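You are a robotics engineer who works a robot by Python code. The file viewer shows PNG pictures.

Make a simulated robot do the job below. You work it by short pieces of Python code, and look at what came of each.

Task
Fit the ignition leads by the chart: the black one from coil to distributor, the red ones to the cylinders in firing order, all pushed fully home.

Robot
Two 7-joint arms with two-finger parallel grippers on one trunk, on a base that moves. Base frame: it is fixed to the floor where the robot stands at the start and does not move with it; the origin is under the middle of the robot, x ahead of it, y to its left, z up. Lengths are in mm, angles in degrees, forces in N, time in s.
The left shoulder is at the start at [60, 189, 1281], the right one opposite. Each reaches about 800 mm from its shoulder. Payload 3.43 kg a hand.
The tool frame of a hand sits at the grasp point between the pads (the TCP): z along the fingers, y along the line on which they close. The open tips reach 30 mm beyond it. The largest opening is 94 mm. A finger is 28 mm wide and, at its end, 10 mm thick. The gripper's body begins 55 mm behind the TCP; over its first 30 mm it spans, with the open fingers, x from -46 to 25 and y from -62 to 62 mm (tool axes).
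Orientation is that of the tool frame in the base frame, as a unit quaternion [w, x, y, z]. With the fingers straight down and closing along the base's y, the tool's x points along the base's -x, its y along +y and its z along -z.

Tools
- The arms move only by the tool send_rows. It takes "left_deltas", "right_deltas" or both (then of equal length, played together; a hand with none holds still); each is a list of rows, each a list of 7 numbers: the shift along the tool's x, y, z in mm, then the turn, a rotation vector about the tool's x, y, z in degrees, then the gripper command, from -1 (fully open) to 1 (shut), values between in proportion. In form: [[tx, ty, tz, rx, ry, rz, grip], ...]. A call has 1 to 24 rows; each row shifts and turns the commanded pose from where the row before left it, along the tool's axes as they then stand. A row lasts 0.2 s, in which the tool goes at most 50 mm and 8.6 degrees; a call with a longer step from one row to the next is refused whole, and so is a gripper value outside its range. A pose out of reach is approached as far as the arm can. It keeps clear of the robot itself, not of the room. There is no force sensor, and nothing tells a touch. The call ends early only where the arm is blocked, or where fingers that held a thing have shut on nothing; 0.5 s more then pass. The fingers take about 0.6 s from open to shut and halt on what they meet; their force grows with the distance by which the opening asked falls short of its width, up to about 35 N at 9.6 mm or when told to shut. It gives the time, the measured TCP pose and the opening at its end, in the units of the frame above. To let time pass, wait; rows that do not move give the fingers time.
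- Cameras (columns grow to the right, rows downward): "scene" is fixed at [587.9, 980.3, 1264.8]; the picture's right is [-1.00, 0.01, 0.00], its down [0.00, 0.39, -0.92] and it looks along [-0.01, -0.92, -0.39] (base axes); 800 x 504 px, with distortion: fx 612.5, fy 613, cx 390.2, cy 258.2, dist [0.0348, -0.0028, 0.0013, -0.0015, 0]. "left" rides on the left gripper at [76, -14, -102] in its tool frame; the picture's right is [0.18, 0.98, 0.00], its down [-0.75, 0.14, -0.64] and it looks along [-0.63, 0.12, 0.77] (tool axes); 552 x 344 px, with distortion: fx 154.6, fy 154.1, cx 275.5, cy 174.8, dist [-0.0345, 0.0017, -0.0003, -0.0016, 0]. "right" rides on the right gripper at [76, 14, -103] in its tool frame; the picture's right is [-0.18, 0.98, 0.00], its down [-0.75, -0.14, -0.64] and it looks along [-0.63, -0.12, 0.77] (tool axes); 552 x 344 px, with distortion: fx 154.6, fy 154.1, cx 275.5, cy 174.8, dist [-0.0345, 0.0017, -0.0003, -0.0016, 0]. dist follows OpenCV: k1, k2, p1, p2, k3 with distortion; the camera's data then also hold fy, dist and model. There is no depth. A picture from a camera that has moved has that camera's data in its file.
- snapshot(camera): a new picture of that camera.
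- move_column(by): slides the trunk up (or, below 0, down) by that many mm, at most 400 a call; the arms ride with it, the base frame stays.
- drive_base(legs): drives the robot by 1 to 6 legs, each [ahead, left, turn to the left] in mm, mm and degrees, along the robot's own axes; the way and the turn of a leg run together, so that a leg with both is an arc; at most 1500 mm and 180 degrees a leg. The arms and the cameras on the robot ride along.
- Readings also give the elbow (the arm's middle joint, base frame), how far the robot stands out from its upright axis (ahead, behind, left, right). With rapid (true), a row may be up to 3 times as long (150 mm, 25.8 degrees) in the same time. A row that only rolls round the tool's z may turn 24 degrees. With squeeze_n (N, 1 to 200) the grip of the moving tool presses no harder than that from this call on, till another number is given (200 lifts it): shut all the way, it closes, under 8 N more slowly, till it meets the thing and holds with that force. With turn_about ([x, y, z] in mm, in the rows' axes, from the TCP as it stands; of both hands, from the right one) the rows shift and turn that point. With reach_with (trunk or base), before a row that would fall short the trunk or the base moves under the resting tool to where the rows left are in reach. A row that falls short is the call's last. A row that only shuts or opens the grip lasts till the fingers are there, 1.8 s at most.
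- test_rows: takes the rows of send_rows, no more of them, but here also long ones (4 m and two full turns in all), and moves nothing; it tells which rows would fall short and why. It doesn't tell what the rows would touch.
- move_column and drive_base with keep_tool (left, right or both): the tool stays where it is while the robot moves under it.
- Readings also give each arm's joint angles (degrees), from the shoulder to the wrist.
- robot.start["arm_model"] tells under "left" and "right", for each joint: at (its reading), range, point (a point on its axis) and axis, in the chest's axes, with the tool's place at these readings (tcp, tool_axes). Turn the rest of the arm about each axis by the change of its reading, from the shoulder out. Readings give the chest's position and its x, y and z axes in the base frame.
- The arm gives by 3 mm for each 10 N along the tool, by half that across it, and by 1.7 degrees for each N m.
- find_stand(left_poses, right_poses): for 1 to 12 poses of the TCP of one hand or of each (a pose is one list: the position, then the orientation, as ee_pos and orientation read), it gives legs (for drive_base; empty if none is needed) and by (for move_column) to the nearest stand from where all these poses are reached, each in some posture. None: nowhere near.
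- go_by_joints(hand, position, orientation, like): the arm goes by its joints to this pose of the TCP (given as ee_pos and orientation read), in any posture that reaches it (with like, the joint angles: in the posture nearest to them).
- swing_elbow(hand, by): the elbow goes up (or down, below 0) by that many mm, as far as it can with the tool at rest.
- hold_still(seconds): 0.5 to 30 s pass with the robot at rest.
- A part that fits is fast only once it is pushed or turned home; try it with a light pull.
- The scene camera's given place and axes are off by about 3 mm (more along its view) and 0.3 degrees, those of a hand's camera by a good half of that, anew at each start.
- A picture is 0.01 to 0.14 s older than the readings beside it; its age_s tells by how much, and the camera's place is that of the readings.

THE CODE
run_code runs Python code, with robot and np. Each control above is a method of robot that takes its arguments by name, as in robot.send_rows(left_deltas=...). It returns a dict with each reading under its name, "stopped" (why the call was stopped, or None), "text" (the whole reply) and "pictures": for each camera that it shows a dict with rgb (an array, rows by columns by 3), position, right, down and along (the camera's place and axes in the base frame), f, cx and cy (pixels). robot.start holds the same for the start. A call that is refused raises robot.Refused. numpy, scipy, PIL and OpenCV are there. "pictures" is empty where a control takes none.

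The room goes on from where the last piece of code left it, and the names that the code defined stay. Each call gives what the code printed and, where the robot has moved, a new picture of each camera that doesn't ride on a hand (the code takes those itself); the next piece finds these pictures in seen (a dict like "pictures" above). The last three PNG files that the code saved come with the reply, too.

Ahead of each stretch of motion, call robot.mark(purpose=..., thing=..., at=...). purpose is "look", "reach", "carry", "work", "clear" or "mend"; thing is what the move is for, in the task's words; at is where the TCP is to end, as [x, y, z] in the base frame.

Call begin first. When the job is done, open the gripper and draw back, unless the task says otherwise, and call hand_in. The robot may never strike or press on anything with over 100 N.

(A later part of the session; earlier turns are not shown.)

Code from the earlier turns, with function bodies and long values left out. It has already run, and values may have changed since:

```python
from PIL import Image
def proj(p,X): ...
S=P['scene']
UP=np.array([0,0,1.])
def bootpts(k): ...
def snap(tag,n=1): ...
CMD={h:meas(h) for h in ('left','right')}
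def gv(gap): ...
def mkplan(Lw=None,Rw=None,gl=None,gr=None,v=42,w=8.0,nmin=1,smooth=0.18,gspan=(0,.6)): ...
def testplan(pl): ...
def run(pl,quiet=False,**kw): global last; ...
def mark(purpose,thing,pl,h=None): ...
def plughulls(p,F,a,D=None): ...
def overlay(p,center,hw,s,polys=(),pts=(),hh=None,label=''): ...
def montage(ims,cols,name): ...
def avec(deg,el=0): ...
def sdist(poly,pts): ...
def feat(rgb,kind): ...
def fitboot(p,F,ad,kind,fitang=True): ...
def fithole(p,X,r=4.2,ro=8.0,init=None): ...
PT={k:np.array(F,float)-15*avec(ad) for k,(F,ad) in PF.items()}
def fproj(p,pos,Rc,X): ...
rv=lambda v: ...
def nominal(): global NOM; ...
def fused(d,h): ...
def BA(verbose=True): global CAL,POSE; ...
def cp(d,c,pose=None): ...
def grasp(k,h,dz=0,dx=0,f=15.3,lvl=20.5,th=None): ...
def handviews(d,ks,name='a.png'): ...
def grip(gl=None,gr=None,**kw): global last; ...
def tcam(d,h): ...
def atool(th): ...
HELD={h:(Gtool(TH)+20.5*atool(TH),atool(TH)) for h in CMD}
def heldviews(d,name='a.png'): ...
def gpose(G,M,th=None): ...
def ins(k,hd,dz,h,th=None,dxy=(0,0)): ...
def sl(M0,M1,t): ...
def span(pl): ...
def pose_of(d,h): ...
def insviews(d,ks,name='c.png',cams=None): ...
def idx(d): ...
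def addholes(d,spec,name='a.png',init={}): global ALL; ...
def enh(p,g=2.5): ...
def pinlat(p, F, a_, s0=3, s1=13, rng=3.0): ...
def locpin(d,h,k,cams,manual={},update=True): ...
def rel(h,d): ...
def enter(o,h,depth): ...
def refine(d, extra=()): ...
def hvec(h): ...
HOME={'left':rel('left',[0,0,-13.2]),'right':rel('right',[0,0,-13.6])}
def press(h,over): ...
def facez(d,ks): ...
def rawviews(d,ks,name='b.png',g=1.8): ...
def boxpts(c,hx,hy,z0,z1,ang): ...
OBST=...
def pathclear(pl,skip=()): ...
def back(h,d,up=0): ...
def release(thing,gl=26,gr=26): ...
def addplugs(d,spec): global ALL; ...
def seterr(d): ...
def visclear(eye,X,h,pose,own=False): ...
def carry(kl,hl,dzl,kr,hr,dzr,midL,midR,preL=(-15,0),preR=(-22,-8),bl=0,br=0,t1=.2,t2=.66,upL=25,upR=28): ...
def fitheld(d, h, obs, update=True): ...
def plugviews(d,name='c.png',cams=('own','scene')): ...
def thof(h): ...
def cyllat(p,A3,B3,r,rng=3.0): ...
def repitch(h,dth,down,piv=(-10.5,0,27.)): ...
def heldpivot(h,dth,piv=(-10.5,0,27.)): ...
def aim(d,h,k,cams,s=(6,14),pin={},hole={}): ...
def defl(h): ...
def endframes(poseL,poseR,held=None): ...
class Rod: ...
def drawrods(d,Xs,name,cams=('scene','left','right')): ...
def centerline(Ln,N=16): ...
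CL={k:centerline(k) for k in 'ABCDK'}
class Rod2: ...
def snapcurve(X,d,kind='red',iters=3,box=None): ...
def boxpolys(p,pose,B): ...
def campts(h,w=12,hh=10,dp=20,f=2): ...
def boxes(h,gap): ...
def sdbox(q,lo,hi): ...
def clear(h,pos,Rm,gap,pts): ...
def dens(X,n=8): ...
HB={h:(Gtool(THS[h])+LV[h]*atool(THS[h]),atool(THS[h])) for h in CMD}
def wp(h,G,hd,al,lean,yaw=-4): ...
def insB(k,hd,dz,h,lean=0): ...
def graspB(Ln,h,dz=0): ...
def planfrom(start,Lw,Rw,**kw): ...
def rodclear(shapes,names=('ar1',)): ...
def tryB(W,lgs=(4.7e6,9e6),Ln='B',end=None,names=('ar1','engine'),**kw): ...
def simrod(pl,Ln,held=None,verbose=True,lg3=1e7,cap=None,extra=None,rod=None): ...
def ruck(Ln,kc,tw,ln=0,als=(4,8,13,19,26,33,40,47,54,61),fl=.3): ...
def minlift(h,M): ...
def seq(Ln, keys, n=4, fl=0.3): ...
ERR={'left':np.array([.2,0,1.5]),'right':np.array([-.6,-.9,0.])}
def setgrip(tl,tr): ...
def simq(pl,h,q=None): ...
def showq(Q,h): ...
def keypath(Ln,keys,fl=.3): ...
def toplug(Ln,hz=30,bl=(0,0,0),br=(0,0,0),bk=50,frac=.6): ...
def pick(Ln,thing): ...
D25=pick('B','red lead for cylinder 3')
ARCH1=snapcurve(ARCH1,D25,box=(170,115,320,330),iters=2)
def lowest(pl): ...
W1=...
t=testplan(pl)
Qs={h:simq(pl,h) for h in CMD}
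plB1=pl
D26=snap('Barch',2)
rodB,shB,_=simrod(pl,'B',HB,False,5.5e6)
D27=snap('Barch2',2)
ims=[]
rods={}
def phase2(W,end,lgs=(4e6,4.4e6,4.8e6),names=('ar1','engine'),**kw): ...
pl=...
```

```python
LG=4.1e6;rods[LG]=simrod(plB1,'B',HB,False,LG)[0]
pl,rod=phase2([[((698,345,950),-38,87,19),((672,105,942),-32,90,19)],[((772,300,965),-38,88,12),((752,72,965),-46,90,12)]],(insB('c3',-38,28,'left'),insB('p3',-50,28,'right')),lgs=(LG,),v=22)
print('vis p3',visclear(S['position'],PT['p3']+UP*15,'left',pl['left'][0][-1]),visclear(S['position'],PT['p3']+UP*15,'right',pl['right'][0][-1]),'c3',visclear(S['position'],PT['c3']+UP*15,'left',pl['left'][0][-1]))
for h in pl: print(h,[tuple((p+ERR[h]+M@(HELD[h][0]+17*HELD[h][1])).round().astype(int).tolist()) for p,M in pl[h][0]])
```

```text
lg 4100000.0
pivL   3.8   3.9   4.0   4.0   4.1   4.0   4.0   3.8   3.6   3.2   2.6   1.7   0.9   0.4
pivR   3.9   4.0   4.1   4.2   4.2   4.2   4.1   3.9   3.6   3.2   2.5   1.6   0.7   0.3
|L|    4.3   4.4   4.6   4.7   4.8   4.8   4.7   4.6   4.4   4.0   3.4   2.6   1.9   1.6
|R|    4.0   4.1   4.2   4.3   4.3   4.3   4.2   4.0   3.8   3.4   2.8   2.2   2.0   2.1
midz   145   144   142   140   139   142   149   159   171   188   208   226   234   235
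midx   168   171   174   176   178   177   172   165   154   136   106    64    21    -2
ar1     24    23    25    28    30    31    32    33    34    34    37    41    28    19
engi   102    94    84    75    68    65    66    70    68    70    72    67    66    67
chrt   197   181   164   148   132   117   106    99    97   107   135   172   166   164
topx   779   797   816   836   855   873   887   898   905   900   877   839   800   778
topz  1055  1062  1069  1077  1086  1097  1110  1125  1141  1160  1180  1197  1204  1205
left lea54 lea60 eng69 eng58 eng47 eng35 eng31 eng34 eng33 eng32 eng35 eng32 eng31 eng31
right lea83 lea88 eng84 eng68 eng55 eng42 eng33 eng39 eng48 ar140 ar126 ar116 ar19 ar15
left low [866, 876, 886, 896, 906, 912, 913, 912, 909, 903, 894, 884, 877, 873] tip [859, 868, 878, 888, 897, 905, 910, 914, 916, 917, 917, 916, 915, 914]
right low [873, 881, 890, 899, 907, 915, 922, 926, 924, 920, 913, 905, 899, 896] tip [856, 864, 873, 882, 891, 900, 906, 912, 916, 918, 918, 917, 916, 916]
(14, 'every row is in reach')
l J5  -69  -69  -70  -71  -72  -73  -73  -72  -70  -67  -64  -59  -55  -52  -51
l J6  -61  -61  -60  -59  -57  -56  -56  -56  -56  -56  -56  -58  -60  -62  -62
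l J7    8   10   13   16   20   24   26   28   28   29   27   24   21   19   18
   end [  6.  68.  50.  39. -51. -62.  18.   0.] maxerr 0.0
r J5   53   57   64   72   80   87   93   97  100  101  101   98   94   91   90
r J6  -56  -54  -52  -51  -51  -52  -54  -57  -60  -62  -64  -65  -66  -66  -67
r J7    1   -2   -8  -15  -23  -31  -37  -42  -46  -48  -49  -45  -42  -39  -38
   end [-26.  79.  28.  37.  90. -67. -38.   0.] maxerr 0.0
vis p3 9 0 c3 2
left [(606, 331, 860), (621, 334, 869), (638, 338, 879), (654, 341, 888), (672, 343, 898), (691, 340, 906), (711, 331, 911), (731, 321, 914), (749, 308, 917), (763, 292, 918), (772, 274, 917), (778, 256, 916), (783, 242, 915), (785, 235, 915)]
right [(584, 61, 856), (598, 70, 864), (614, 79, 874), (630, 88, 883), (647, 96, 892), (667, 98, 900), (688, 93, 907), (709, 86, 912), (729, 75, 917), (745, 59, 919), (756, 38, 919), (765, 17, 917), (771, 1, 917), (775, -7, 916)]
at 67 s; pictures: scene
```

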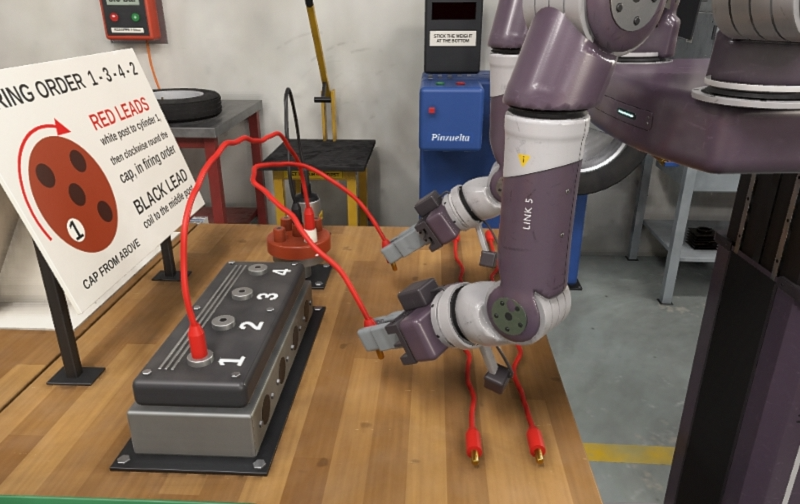

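```python
for dz in (28,40,50,60):
    print(dz,[(hd,visclear(S['position'],PT['p3']+UP*14,'left',insB('c3',hd,dz,'left')),int((lambda q:q[0]+q[1]@CAL['left'][0])(insB('c3',hd,dz,'left'))[2]),round(clear('left',*insB('c3',hd,0,'left'),15,OBST['engine']))) for hd in (-20,-30,-38,-46,-52)])
```

```text
28 [(-20, 9, 898, 2), (-30, 8, 898, 2), (-38, 8, 898, 2), (-46, 9, 898, 2), (-52, 10, 898, 2)]
40 [(-20, -1, 910, 2), (-30, -2, 910, 2), (-38, -2, 910, 2), (-46, -2, 910, 2), (-52, -1, 910, 2)]
50 [(-20, 0, 920, 2), (-30, -9, 920, 2), (-38, -10, 920, 2), (-46, -10, 920, 2), (-52, -9, 920, 2)]
60 [(-20, -1, 930, 2), (-30, -3, 930, 2), (-38, -6, 930, 2), (-46, -5, 930, 2), (-52, -5, 930, 2)]
at 67 s; pictures: none, as the robot has not moved
```

```python
W2=[[((698,345,952),-38,87,19),((672,105,943),-32,90,19)],[((772,300,968),-38,88,12),((752,72,967),-46,90,12)]]
pl=mkplan([wp('left',*w[0]) for w in W2]+[insB('c3',-38,31,'left')],[wp('right',*w[1]) for w in W2]+[insB('p3',-50,29,'right')],smooth=.25,v=22)
t=testplan(pl);assert t[1].startswith('every');plB2=pl
mark('carry','red lead to the next post clockwise and cylinder 3',pl,'right');run(pl)
D28=snap('Bover',3)
rodB=simrod(pl,'B',HB,False,rod=rods[LG])[0];drawrods(D28,[rodB.X],'a.png');plugviews(D28);insviews(D28,{'left':'c3','right':'p3'},'b.png')
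```

```text
left pos [765.6 251.2 957.1] err [-0.36  0.03  1.58] rot [-0.14 -0.1  -0.08] gap 15.5 q [6.4, 66.7, 49.9, 41.0, -50.4, -62.9, 17.4]
right pos [757.4  13.3 959. ] err [-0.49 -1.5   0.44] rot [ 0.01 -0.06  0.06] gap 15.1 q [-26.0, 78.1, 28.2, 39.6, 89.5, -66.6, -36.3]
t 70.5 chest [143.0, 141.1, 1276.2] stopped None
at 71 s; pictures: scene, a.png, c.png, b.png
```

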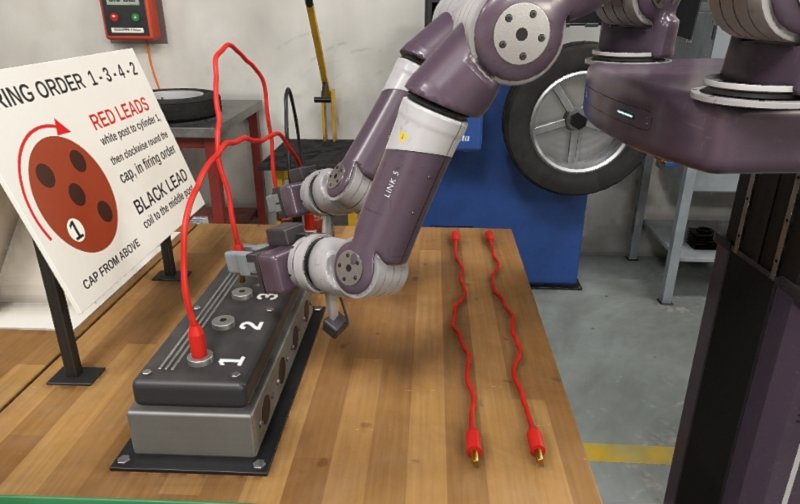

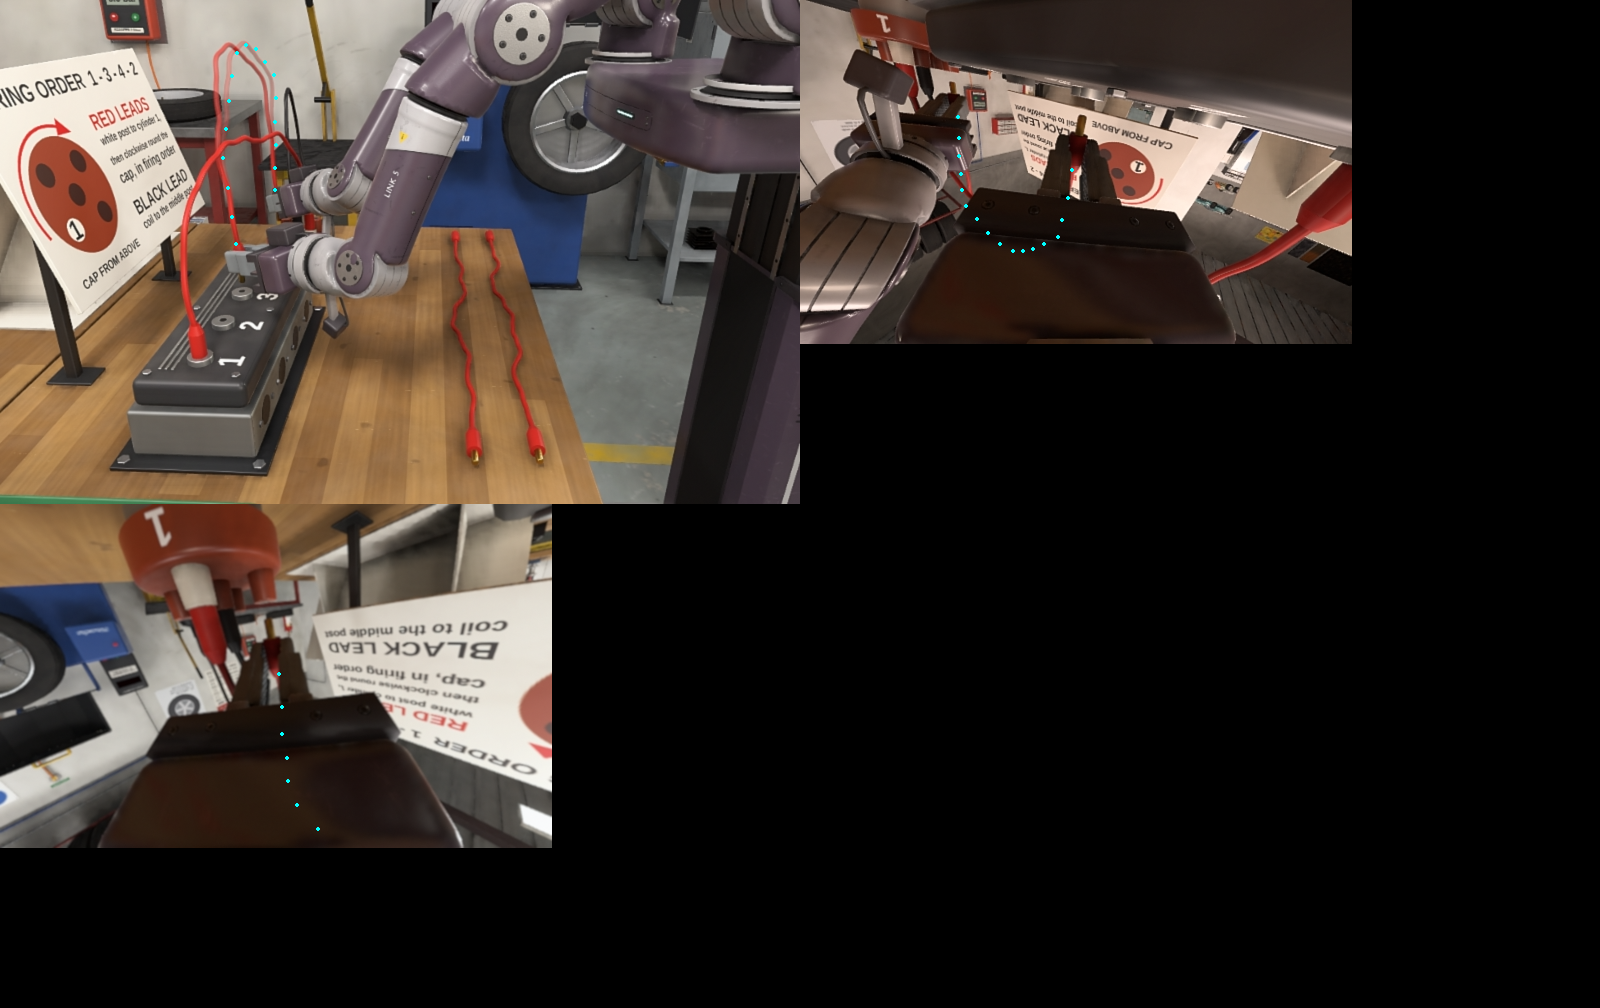

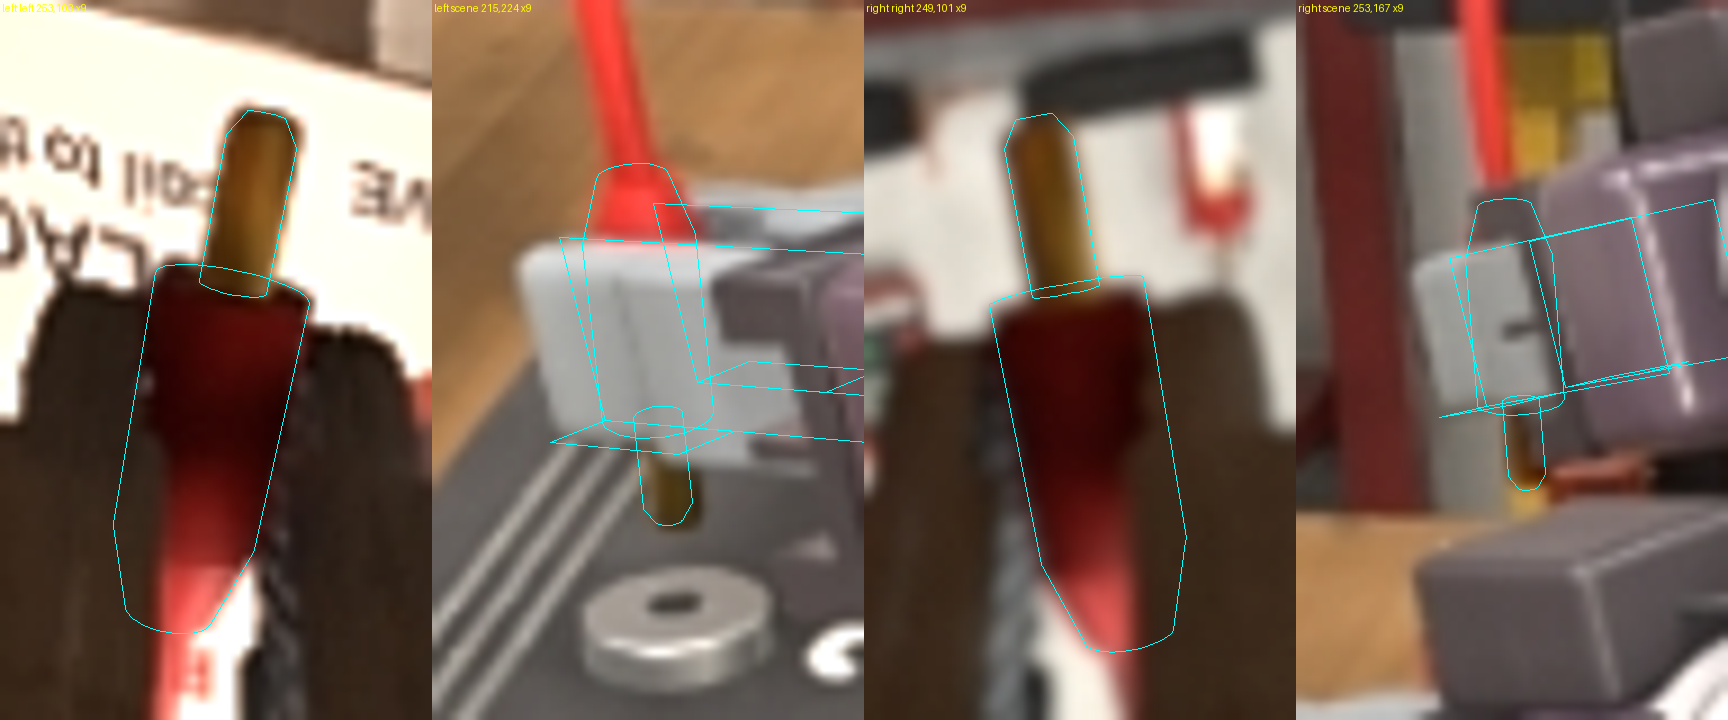

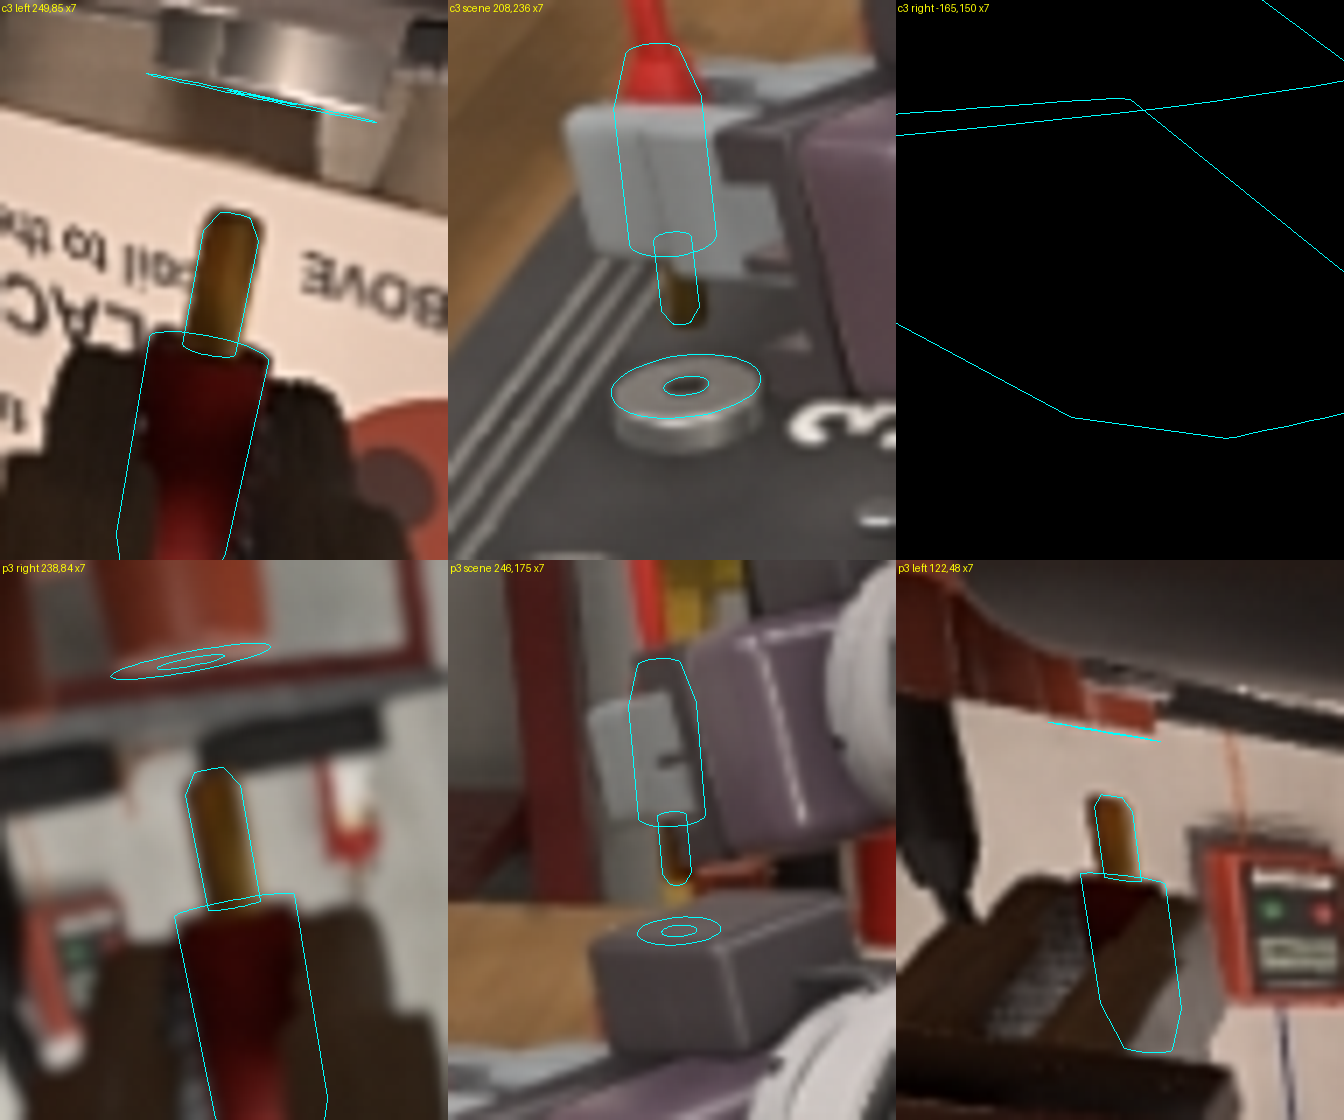

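```python
D29=snap('Bover2',3)
hl=cyllat(cp(D29,'left'),PT['c3']-UP*2,PT['c3']-UP*6,13.6,2);hr=cyllat(cp(D29,'right'),PT['p3']-UP*4,PT['p3']-UP*12,9.8,2);print(hl,hr)
oL,i1=aim(D29,'left','c3',('left','scene'),s=(10,15),hole={'left':hl[0]});oR,i2=aim(D29,'right','p3',('right','scene'),s=(7,14),hole={'right':hr[0]})
montage(i1+i2,4,'a.png');seterr(D29)
```

```text
(np.float64(0.71), np.float64(0.41)) (np.float64(0.41), np.float64(0.17))
  left: n [0.53 0.84] pin 0.09 (dw 0.35) hole 0.71
   hole dz 0.03
  scene: n [-0.97 -0.26] pin 1.88 (dw -0.26) hole -0.19
left tip - hole [-2.67  0.42 13.72] model corr [-2.24  0.65]
  right: n [0.83 0.56] pin -0.27 (dw 0.0) hole 0.41
   hole dz -0.22
  scene: n [-0.98 -0.19] pin -1.33 (dw -1.17) hole -0.11
right tip - hole [ 1.04 -2.74 12.72] model corr [ 1.69 -3.39]
ERR {'left': array([-0.88, -0.36,  0.82]), 'right': array([-0.44, -1.68,  0.8 ])}
at 71 s; pictures: a.png
```

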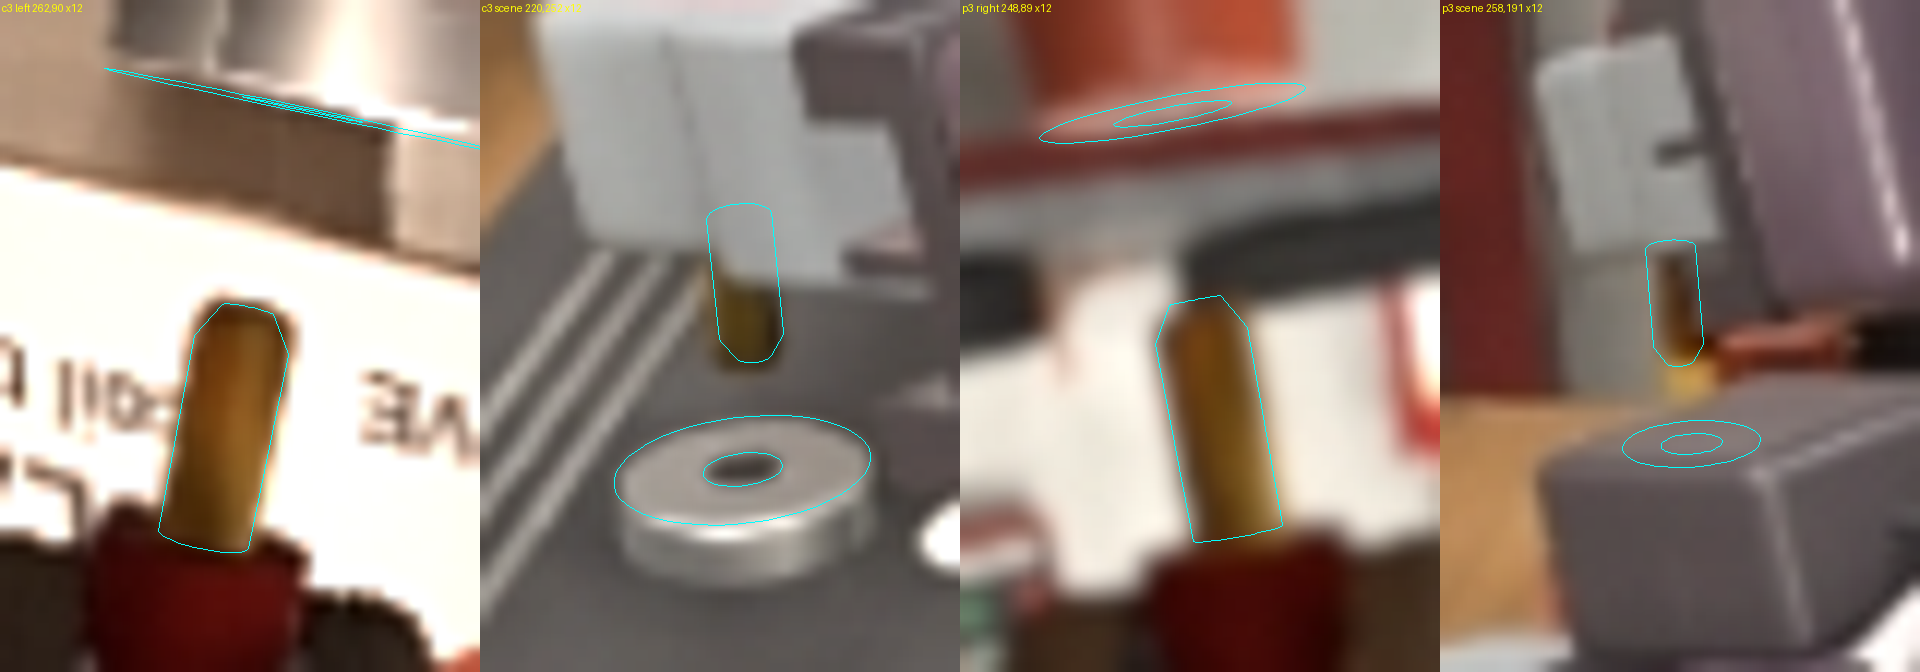

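```python
oL=np.array([-1.9,.2,13.3]);oR=np.array([-.3,.2,13.0])
pl=mkplan(enter(oL,'left',5),enter(oR,'right',5),v=4.5,smooth=.1);pathclear(pl)
mark('work','red plugs into the post and cylinder 3',pl);run(pl);print(defl('left'),defl('right'))
D30=snap('Benter',3);facez(D30,{'left':'c3','right':'p3'});rawviews(D30,{'left':'c3','right':'p3'},g=1.3)
```

```text
left eng32 eng28 eng24 eng20 eng17 eng15
right ar15 ar17 p18 p18 p18 p18
left pos [767.1 251.2 937.9] err [-0.76  0.23  0.68] rot [-0.09  0.05 -0.07] gap 15.5 q [6.4, 71.9, 47.3, 38.0, -50.7, -62.5, 17.9]
right pos [758.5  13.  940.9] err [ 0.31 -1.6   0.34] rot [ 0.09 -0.1   0.12] gap 15.1 q [-25.9, 83.4, 25.6, 36.1, 89.6, -66.6, -36.9]
t 72.7 chest [142.9, 140.9, 1276.2] stopped None
-0.1372213749760931 -0.46287744461790226
left face - socket [ 2.03  0.16 12.84] actual-cmd [-0.3   0.21  1.24]
right face - socket [ 0.13  0.32 11.64] actual-cmd [-0.04 -1.75  0.65]
at 73 s; pictures: scene, b.png
```

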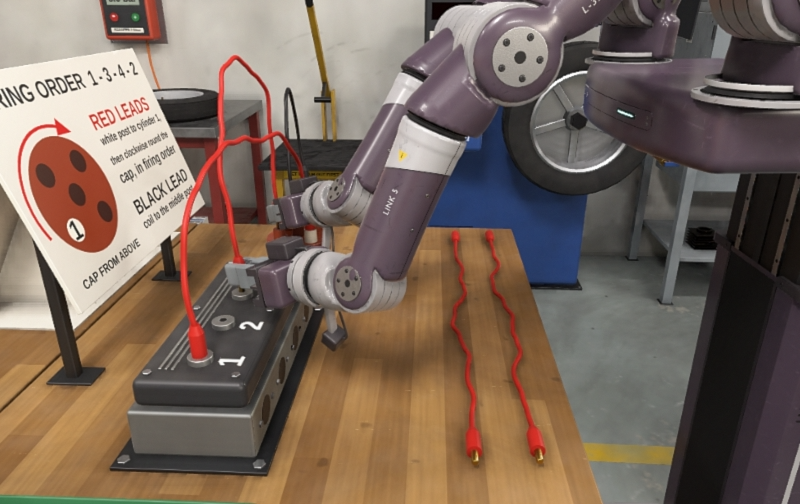

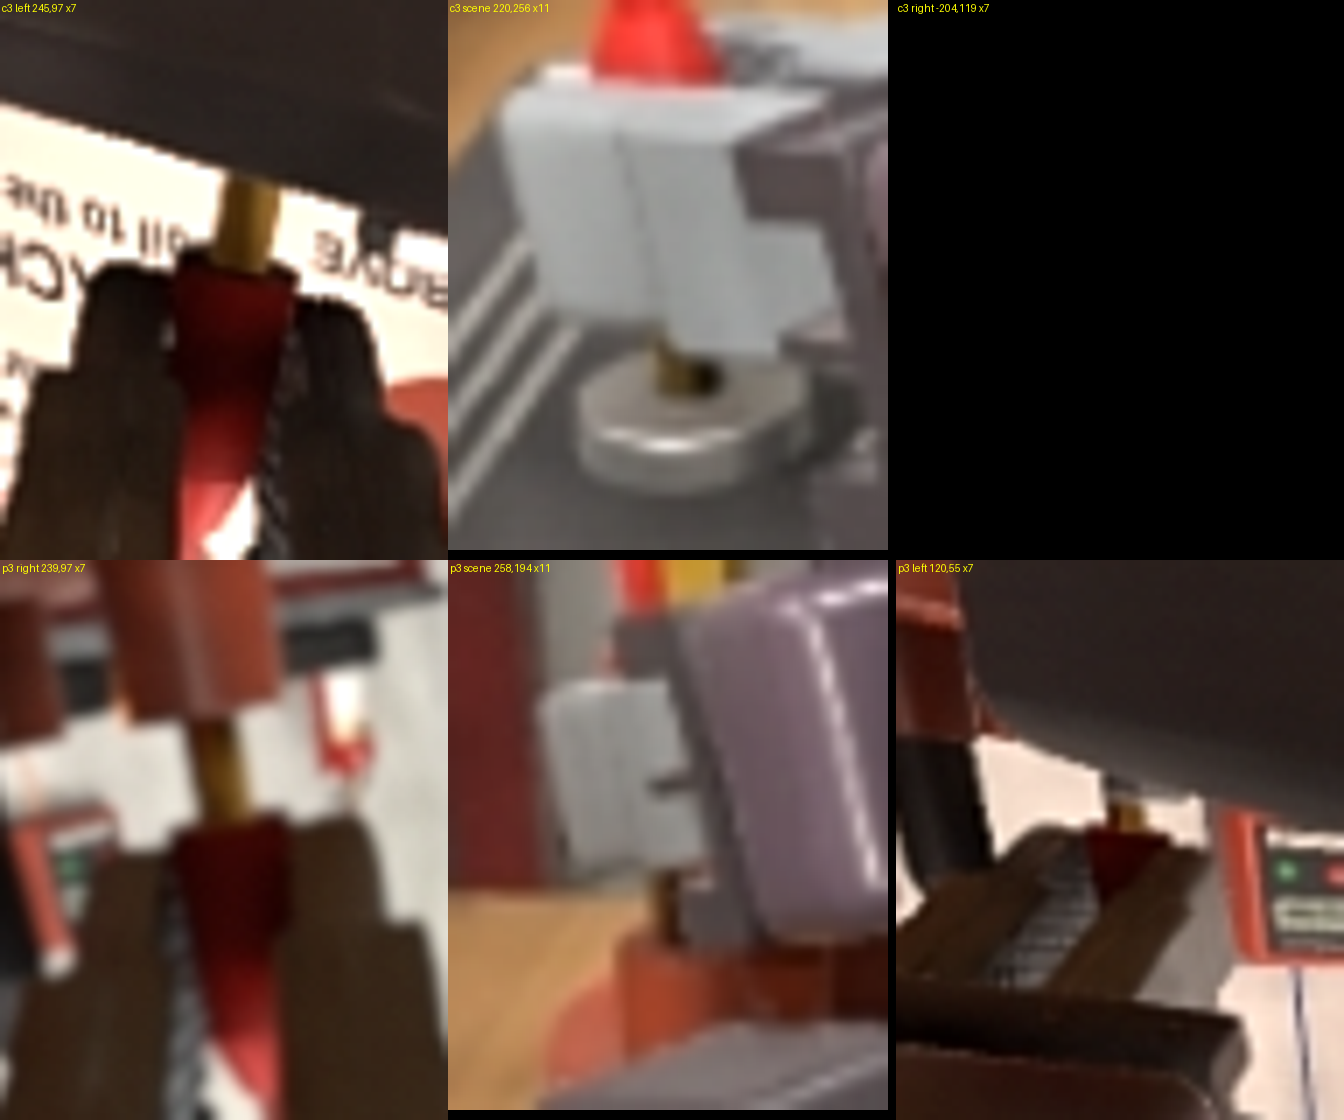

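```python
def pressboth(fl,fr,ol=10,orr=10):
    HOME['left']=rel('left',-UP*fl);HOME['right']=rel('right',-UP*fr)
    w=lambda h,o:[HOME[h],(HOME[h][0]-UP*o+np.array([.16*o,0,0]),HOME[h][1])]
    return run(mkplan(w('left',ol),w('right',orr),v=4.5,smooth=0))
pressboth(12.6,12.2)
D31=snap('Bpress',3);facez(D31,{'left':'c3','right':'p3'});rawviews(D31,{'left':'c3','right':'p3'},g=1.5);insviews(D31,{'left':'c3','right':'p3'})
```

```text
left pos [767.2 251.7 924.9] err [-2.26  0.73 10.28] rot [-0.61 -0.87 -0.42] gap 15.5 q [6.5, 78.4, 43.5, 34.1, -51.1, -62.7, 18.9]
right pos [758.1  13.8 927.6] err [-1.69 -0.8   9.24] rot [-0.65 -1.1   0.03] gap 15.1 q [-25.9, 90.6, 21.2, 31.4, 89.7, -67.3, -38.8]
t 74.4 chest [136.6, 140.9, 1276.8] stopped None
left face - socket [ 2.22  0.09 -0.26] actual-cmd [-1.97  0.43 10.28]
right face - socket [-0.06  0.35 -1.7 ] actual-cmd [-2.27 -1.42  8.96]
at 74 s; pictures: scene, b.png, c.png
```

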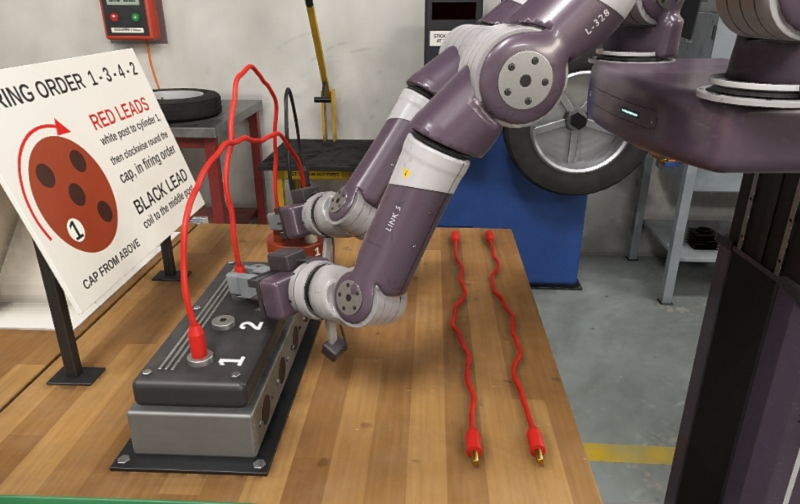

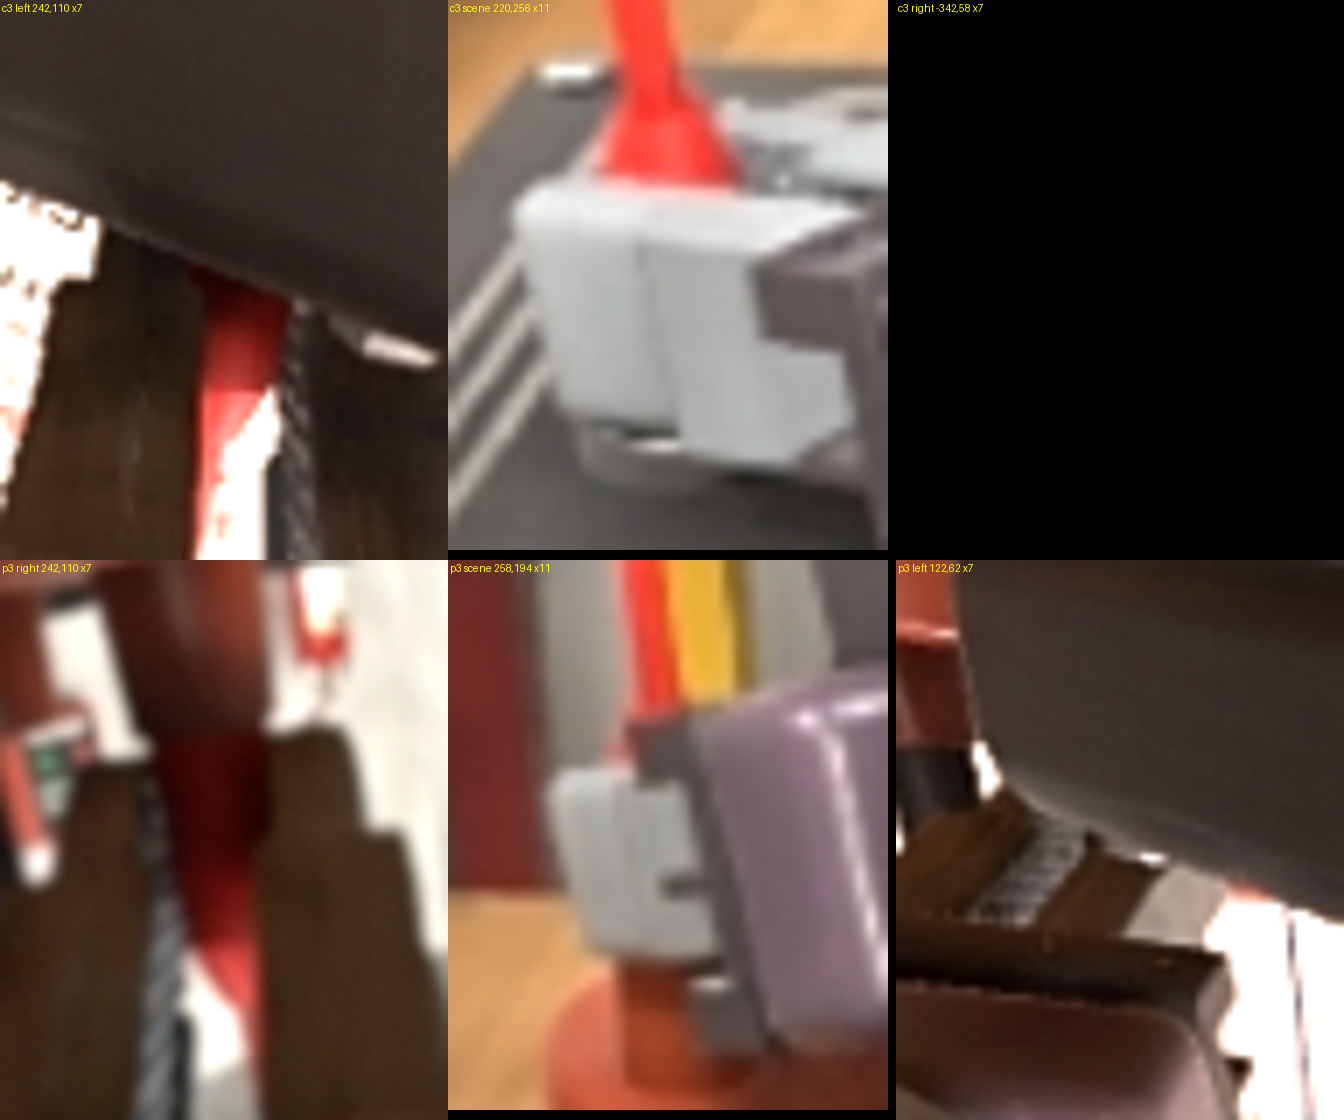

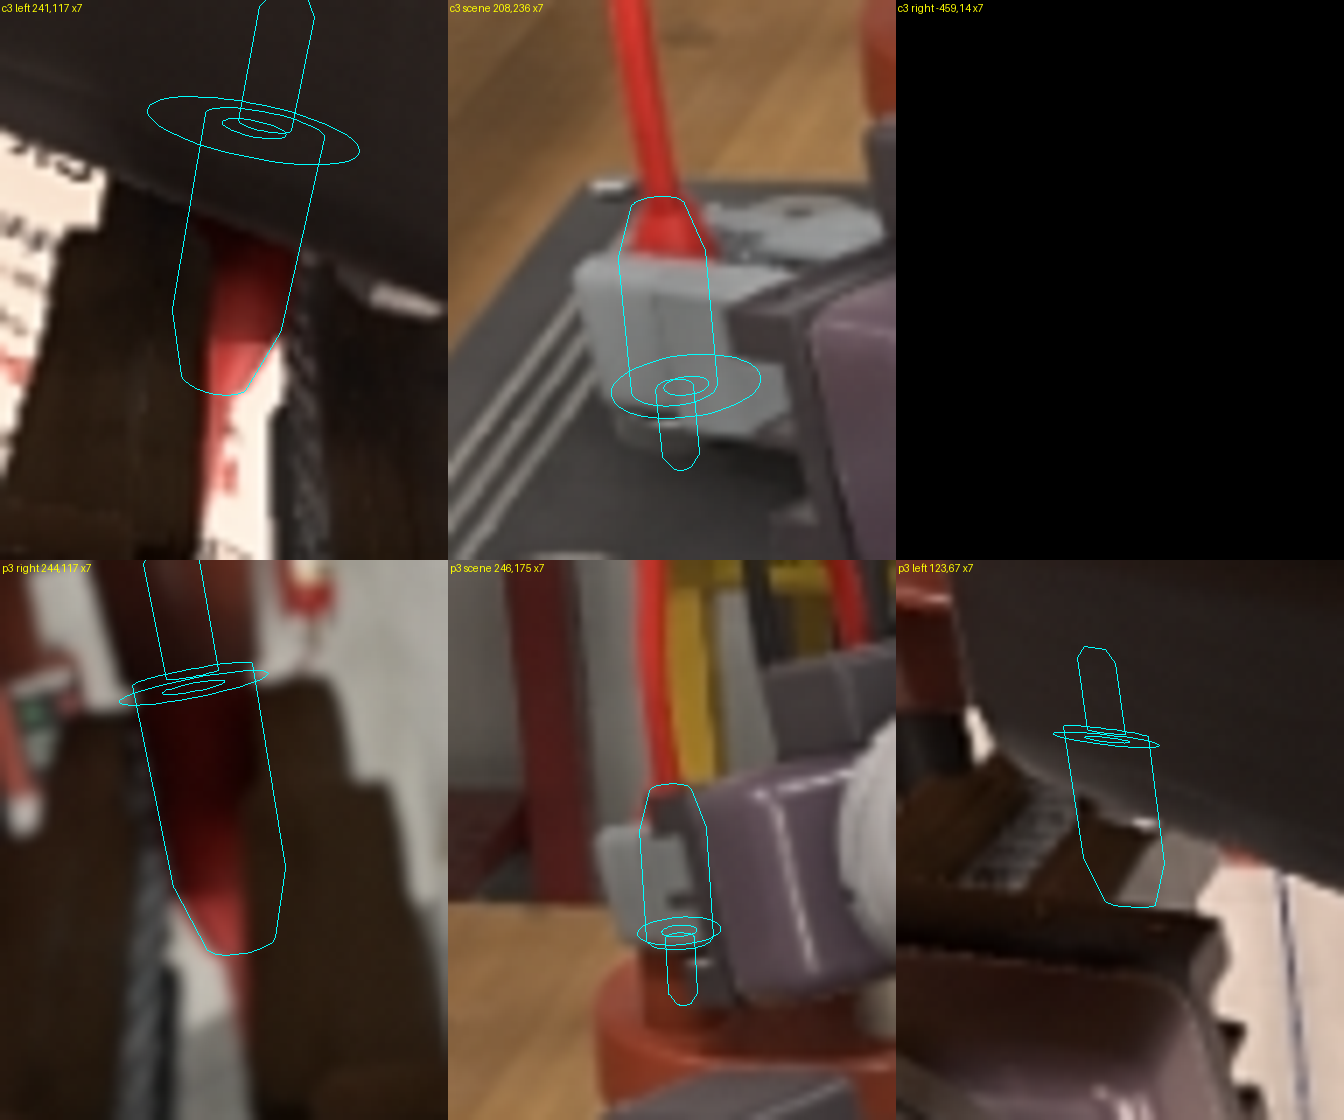

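```python
def pullboth(d,extra=2.5):
    w={}
    for h in CMD:
        dz=pose_of(d,h)[0][2]-CMD[h][0][2]-ERR[h][2];p=HOME[h][0].copy();p[2]=CMD[h][0][2]+dz+extra;w[h]=[(p,CMD[h][1])]
    return run(mkplan(w['left'],w['right'],v=7))
pullboth(D31)
D32=snap('Bpull',3);facez(D32,{'left':'c3','right':'p3'})
def compare(d0,d1,ks,name='b.png'):
    ims=[]
    for h,k in ks.items():
        for c in (h,'scene'):
            ctr=proj(cp(d0,c),PT[k]+[0,0,18])
            for d in (d0,d1): ims.append(overlay(enh(d[c],1.4),ctr,*((30,7) if c!='scene' else (19,11)),hh=36 if c!='scene' else 23,label=f"{k} {c} {d['tag']}"))
    montage(ims,4,name)
compare(D31,D32,{'left':'c3','right':'p3'})
```

```text
left pos [767.1 250.7 925.8] err [-0.76 -0.27 -0.78] rot [0.05 0.17 0.  ] gap 15.5 q [6.4, 74.9, 45.8, 36.4, -50.7, -62.5, 17.9]
right pos [758.6  13.7 928.1] err [ 0.41 -0.9  -0.91] rot [-0.14  0.    0.08] gap 15.1 q [-26.0, 86.8, 23.6, 34.2, 90.1, -66.7, -37.7]
t 75.4 chest [144.6, 140.1, 1275.4] stopped None
left face - socket [ 1.44 -0.6   0.03] actual-cmd [-0.79 -0.65 -0.77]
right face - socket [ 0.35  0.62 -1.78] actual-cmd [ 0.27 -1.4  -1.2 ]
at 76 s; pictures: scene, b.png
```

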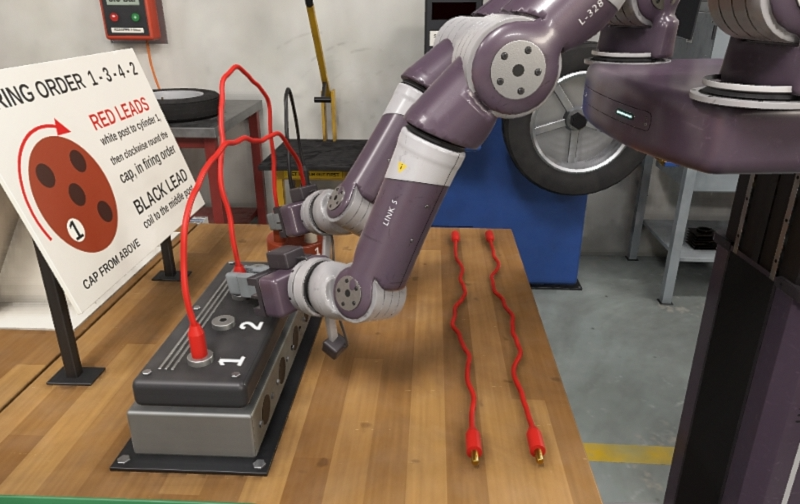

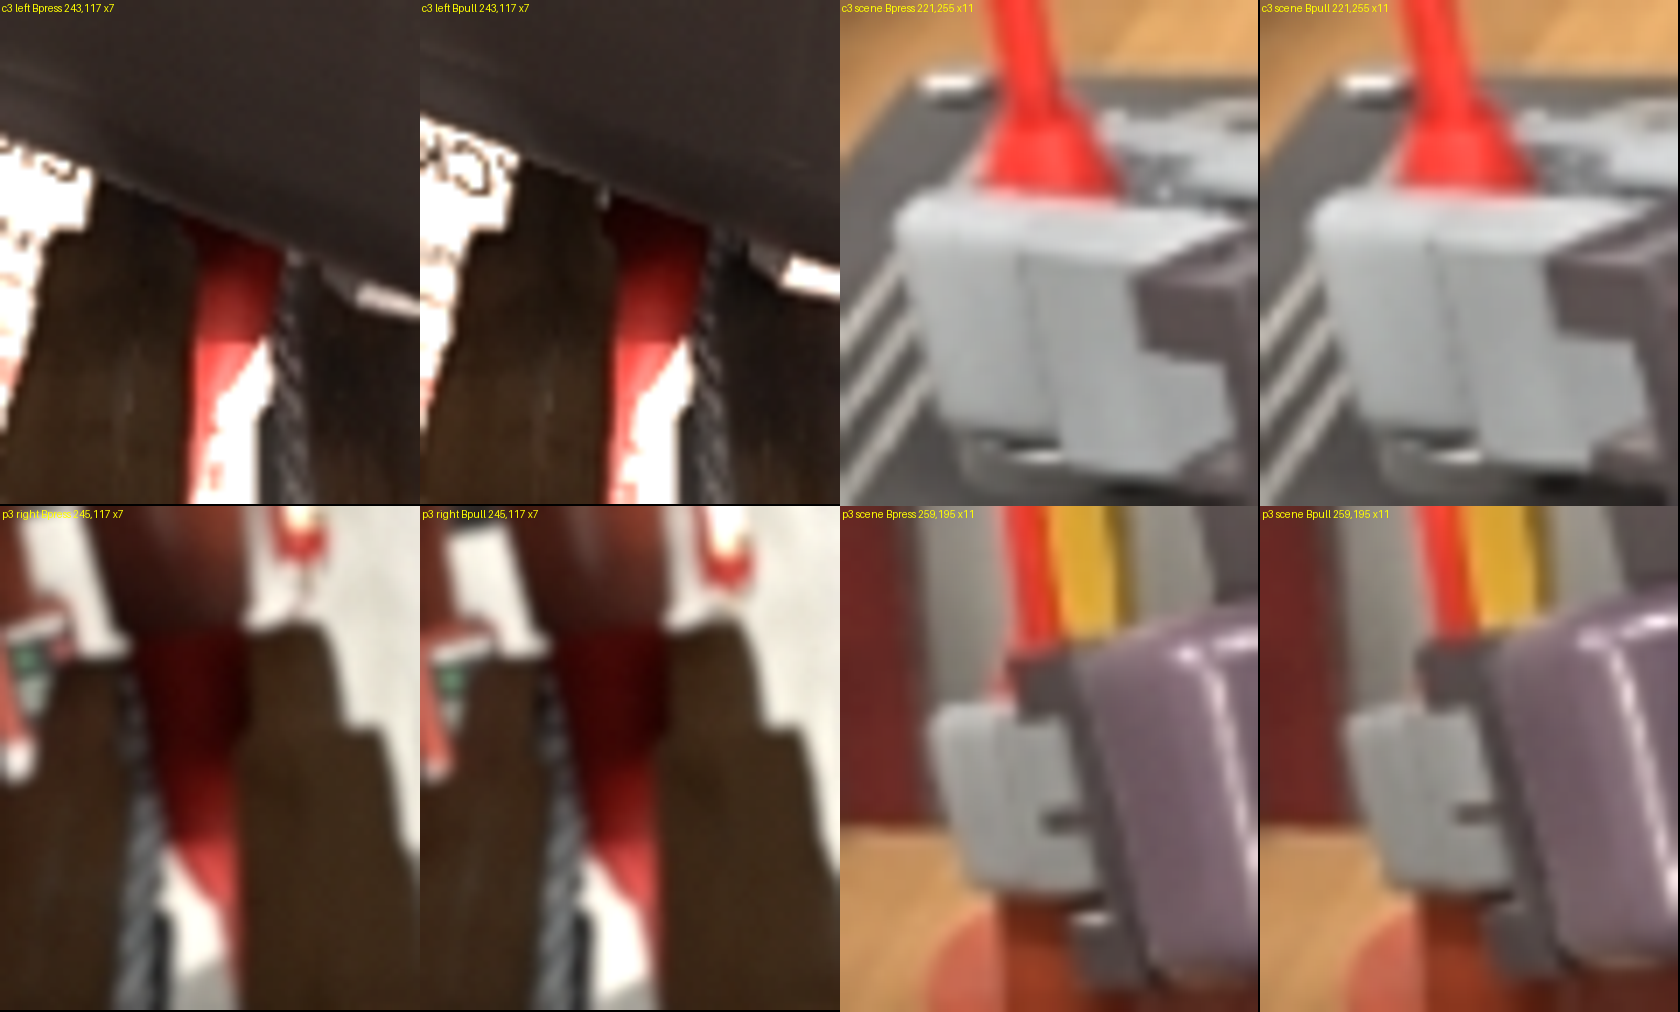

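```python
for i in range(2): rodB.solve(endframes(pose_of(D32,'left'),pose_of(D32,'right'),HB))
ARCH3=rodB.X.copy();OBST.update(p3=bootpts('p3'),c3=bootpts('c3'),ar3=dens(ARCH3));OBST.pop('leads',None)
ERR={'left':np.array([-.5,0,1.3]),'right':np.array([.2,-1.8,.4])}
def toplug(Ln,hz=30,bl=(0,0,0),br=(0,0,0),bk=(55,85),frac=.55,up=(8,12),dx=(0,0)):
    W={}
    for j,(h,b_) in enumerate((('left',bl),('right',br))):
        g=graspB(Ln,h,hz);b=back(h,bk[j],up[j]);b[0][0]+=dx[j];m=(b[0]*.45+g[0]*.55);m[2]=max(b[0][2]-25,935);m[0]=min(m[0],570)
        W[h]=[b,(m,rv(b_)@sl(b[1],g[1],frac)),g]
    return W
GR={'left':gv(24),'right':gv(22)}
W=toplug('C',dx=(0,-3));pl=mkplan(W['left']+[graspB('C','left')],W['right']+[graspB('C','right')],gv(32),gv(32),smooth=.2,gspan=(.4,.42));print(testplan(pl));pathclear(pl);lowest(pl)
Q0={h:simq(pl,h) for h in CMD}
for h in CMD: showq(Q0[h],h)
```

```text
(23, 'every row is in reach')
left c32 c320 eng27 eng27 eng28 eng37 eng49 eng63 eng76 eng87 eng99 eng112 eng124 eng135 eng144 eng152 eng162 eng171 eng181 eng186 eng192 eng193 eng190
right p14 p111 ar123 ar127 ar132 p134 p138 p150 p165 cap73 cap84 cap98 cap114 cap127 cap140 cap155 cap171 cap189 cap197 cap205 cap215 cap220 cap218
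left low [851, 859, 872, 883, 893, 904, 911, 909, 906, 904, 901, 898, 894, 888, 882, 875, 868, 861, 853, 844, 834, 816, 801] tip [892, 900, 904, 903, 901, 899, 897, 895, 894, 893, 891, 889, 886, 882, 877, 871, 865, 859, 853, 846, 839, 823, 808]
right low [876, 892, 906, 913, 918, 923, 924, 920, 916, 913, 909, 905, 900, 894, 887, 880, 871, 861, 852, 843, 833, 816, 801] tip [895, 911, 921, 920, 918, 916, 914, 911, 909, 907, 905, 902, 898, 893, 887, 880, 873, 865, 858, 850, 840, 823, 808]
l J5  -51  -51  -53  -57  -61  -65  -69  -72  -75  -78  -81  -83  -85  -87  -89  -91  -92  -93  -94  -95  -96  -96  -97  -98
l J6  -62  -64  -66  -66  -63  -60  -56  -52  -49  -45  -41  -36  -32  -28  -23  -19  -14  -10   -5   -1    4    9   12   12
l J7   18   17   15   12   10    8    6    4    3    2    0   -1   -2   -2   -3   -4   -5   -5   -6   -7   -7   -8   -8   -7
   end [ 11.  46.  64.  69. -98.  12.  -7.   0.] maxerr 0.0
r J5   90   91   94   92   87   82   76   69   62   56   49   43   37   32   29   26   25   25   28   32   37   43   47   46
r J6  -67  -68  -70  -68  -64  -61  -58  -55  -52  -50  -48  -45  -43  -40  -37  -34  -31  -29  -27  -25  -25  -25  -26  -26
r J7  -38  -36  -34  -32  -32  -32  -33  -34  -36  -38  -42  -46  -51  -56  -63  -71  -79  -89 -100 -113 -126 -140 -148 -148
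   end [  18.   63.   33.   98.   46.  -26. -148.    0.] maxerr 0.0
at 76 s; pictures: scene
```

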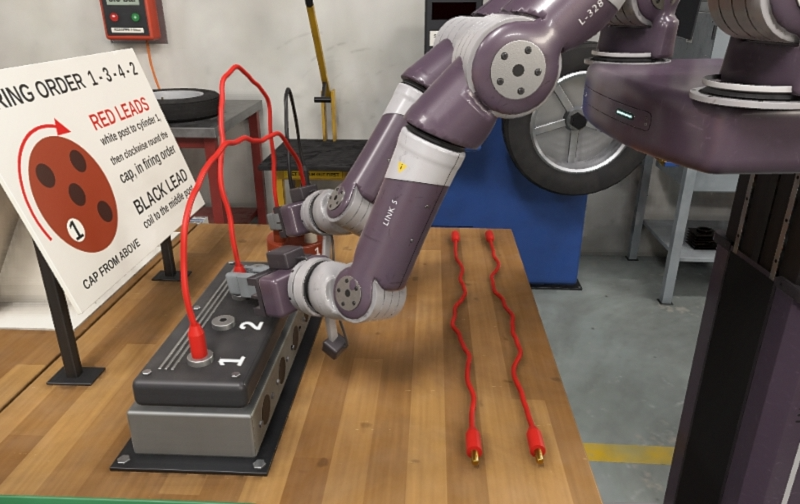

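```python
pl=mkplan(W['left'],W['right'],gv(32),gv(32),smooth=.2,gspan=(.35,.36));t=testplan(pl);print(t)
print([round(clear('right',p+ERR['right'],M,22,OBST['engine'])) for p,M in pl['right'][0]]);pathclear(pl)
Qs={h:simq(pl,h) for h in CMD}
def smoothq(Qs): return all(np.abs(np.diff(Q[:,4])).max()<25 and np.abs(Q[:,4]).max()<150 and Q[:,7].max()<1 for Q in Qs.values())
assert t[1].startswith('every') and smoothq(Qs)
release('red lead of cylinder 3',24,22);mark('reach','red lead for cylinder 4',pl);run(pl)
D33=snap('Chover',3);addplugs(D33,{'left':['CL','DL'],'right':['CR','DR']})
def seatviews(d,ks,name='a.png',c='scene'):
    ims=[]
    for k in ks:
        p=enh(cp(d,c),1.2)
        for polys in ([],[plughulls(p,PT[k]-UP*.7,-UP)[0]]): ims.append(overlay(p,proj(p,PT[k]+UP*15),15,11,polys,hh=27,label=k))
    montage(ims,min(len(ims),6),name)
seatviews(D33,['c1','c3','p1','p3'])
```

```text
(22, 'every row is in reach')
[21, 47, 67, 78, 93, 111, 127, 142, 158, 175, 191, 210, 229, 250, 268, 284, 295, 304, 315, 327, 337, 341]
left c33 c321 eng27 eng27 eng29 eng38 eng51 eng63 eng77 eng89 eng102 eng115 eng127 eng138 eng147 eng156 eng166 eng176 eng184 eng189 eng194 eng196
right p14 p112 ar123 ar128 p132 p134 p139 p151 cap67 cap75 cap88 cap103 cap118 cap131 cap145 cap161 cap179 cap193 cap200 cap210 cap218 cap223
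left pos [769.  250.2 927.7] err [ 1.14 -0.77  1.12] rot [ 0.07 -0.25 -0.05] gap 24.0 q [6.3, 74.9, 45.8, 36.3, -50.4, -62.5, 17.6]
right pos [758.3  13.5 930.2] err [ 0.11 -1.1   1.19] rot [-0.02  0.16 -0.21] gap 22.2 q [-26.0, 86.4, 23.8, 34.5, 90.1, -66.7, -37.7]
t 77.0 chest [142.6, 141.6, 1274.9] stopped None
left pos [494.1 424.6 864.1] err [-0.17 -0.16  1.9 ] rot [ 0.19  0.1  -0.05] gap 32.4 q [10.3, 41.4, 60.1, 77.2, -98.8, 11.9, -5.8]
right pos [ 450.  -197.5  864.9] err [ 1.47 -0.04  1.14] rot [-0.14 -0.1   0.31] gap 32.2 q [18.1, 56.4, 35.1, 101.0, 48.1, -25.1, -149.9]
t 82.6 chest [143.0, 140.1, 1281.2] stopped None
left CL [ 0.02 -0.24] 86.4
left DL [-0.03 -0.33] 86.2
right CR [-0.91  0.75] -94.5
right DR [-1.16  0.44] -94.2
left refined by [ 0.02 -0.27  0.05] actual-cmd [-0.49 -0.58  1.51]
right refined by [-1.09 -0.33  0.05] actual-cmd [ 0.16 -0.86  0.58]
at 83 s; pictures: scene, c.png, a.png
```

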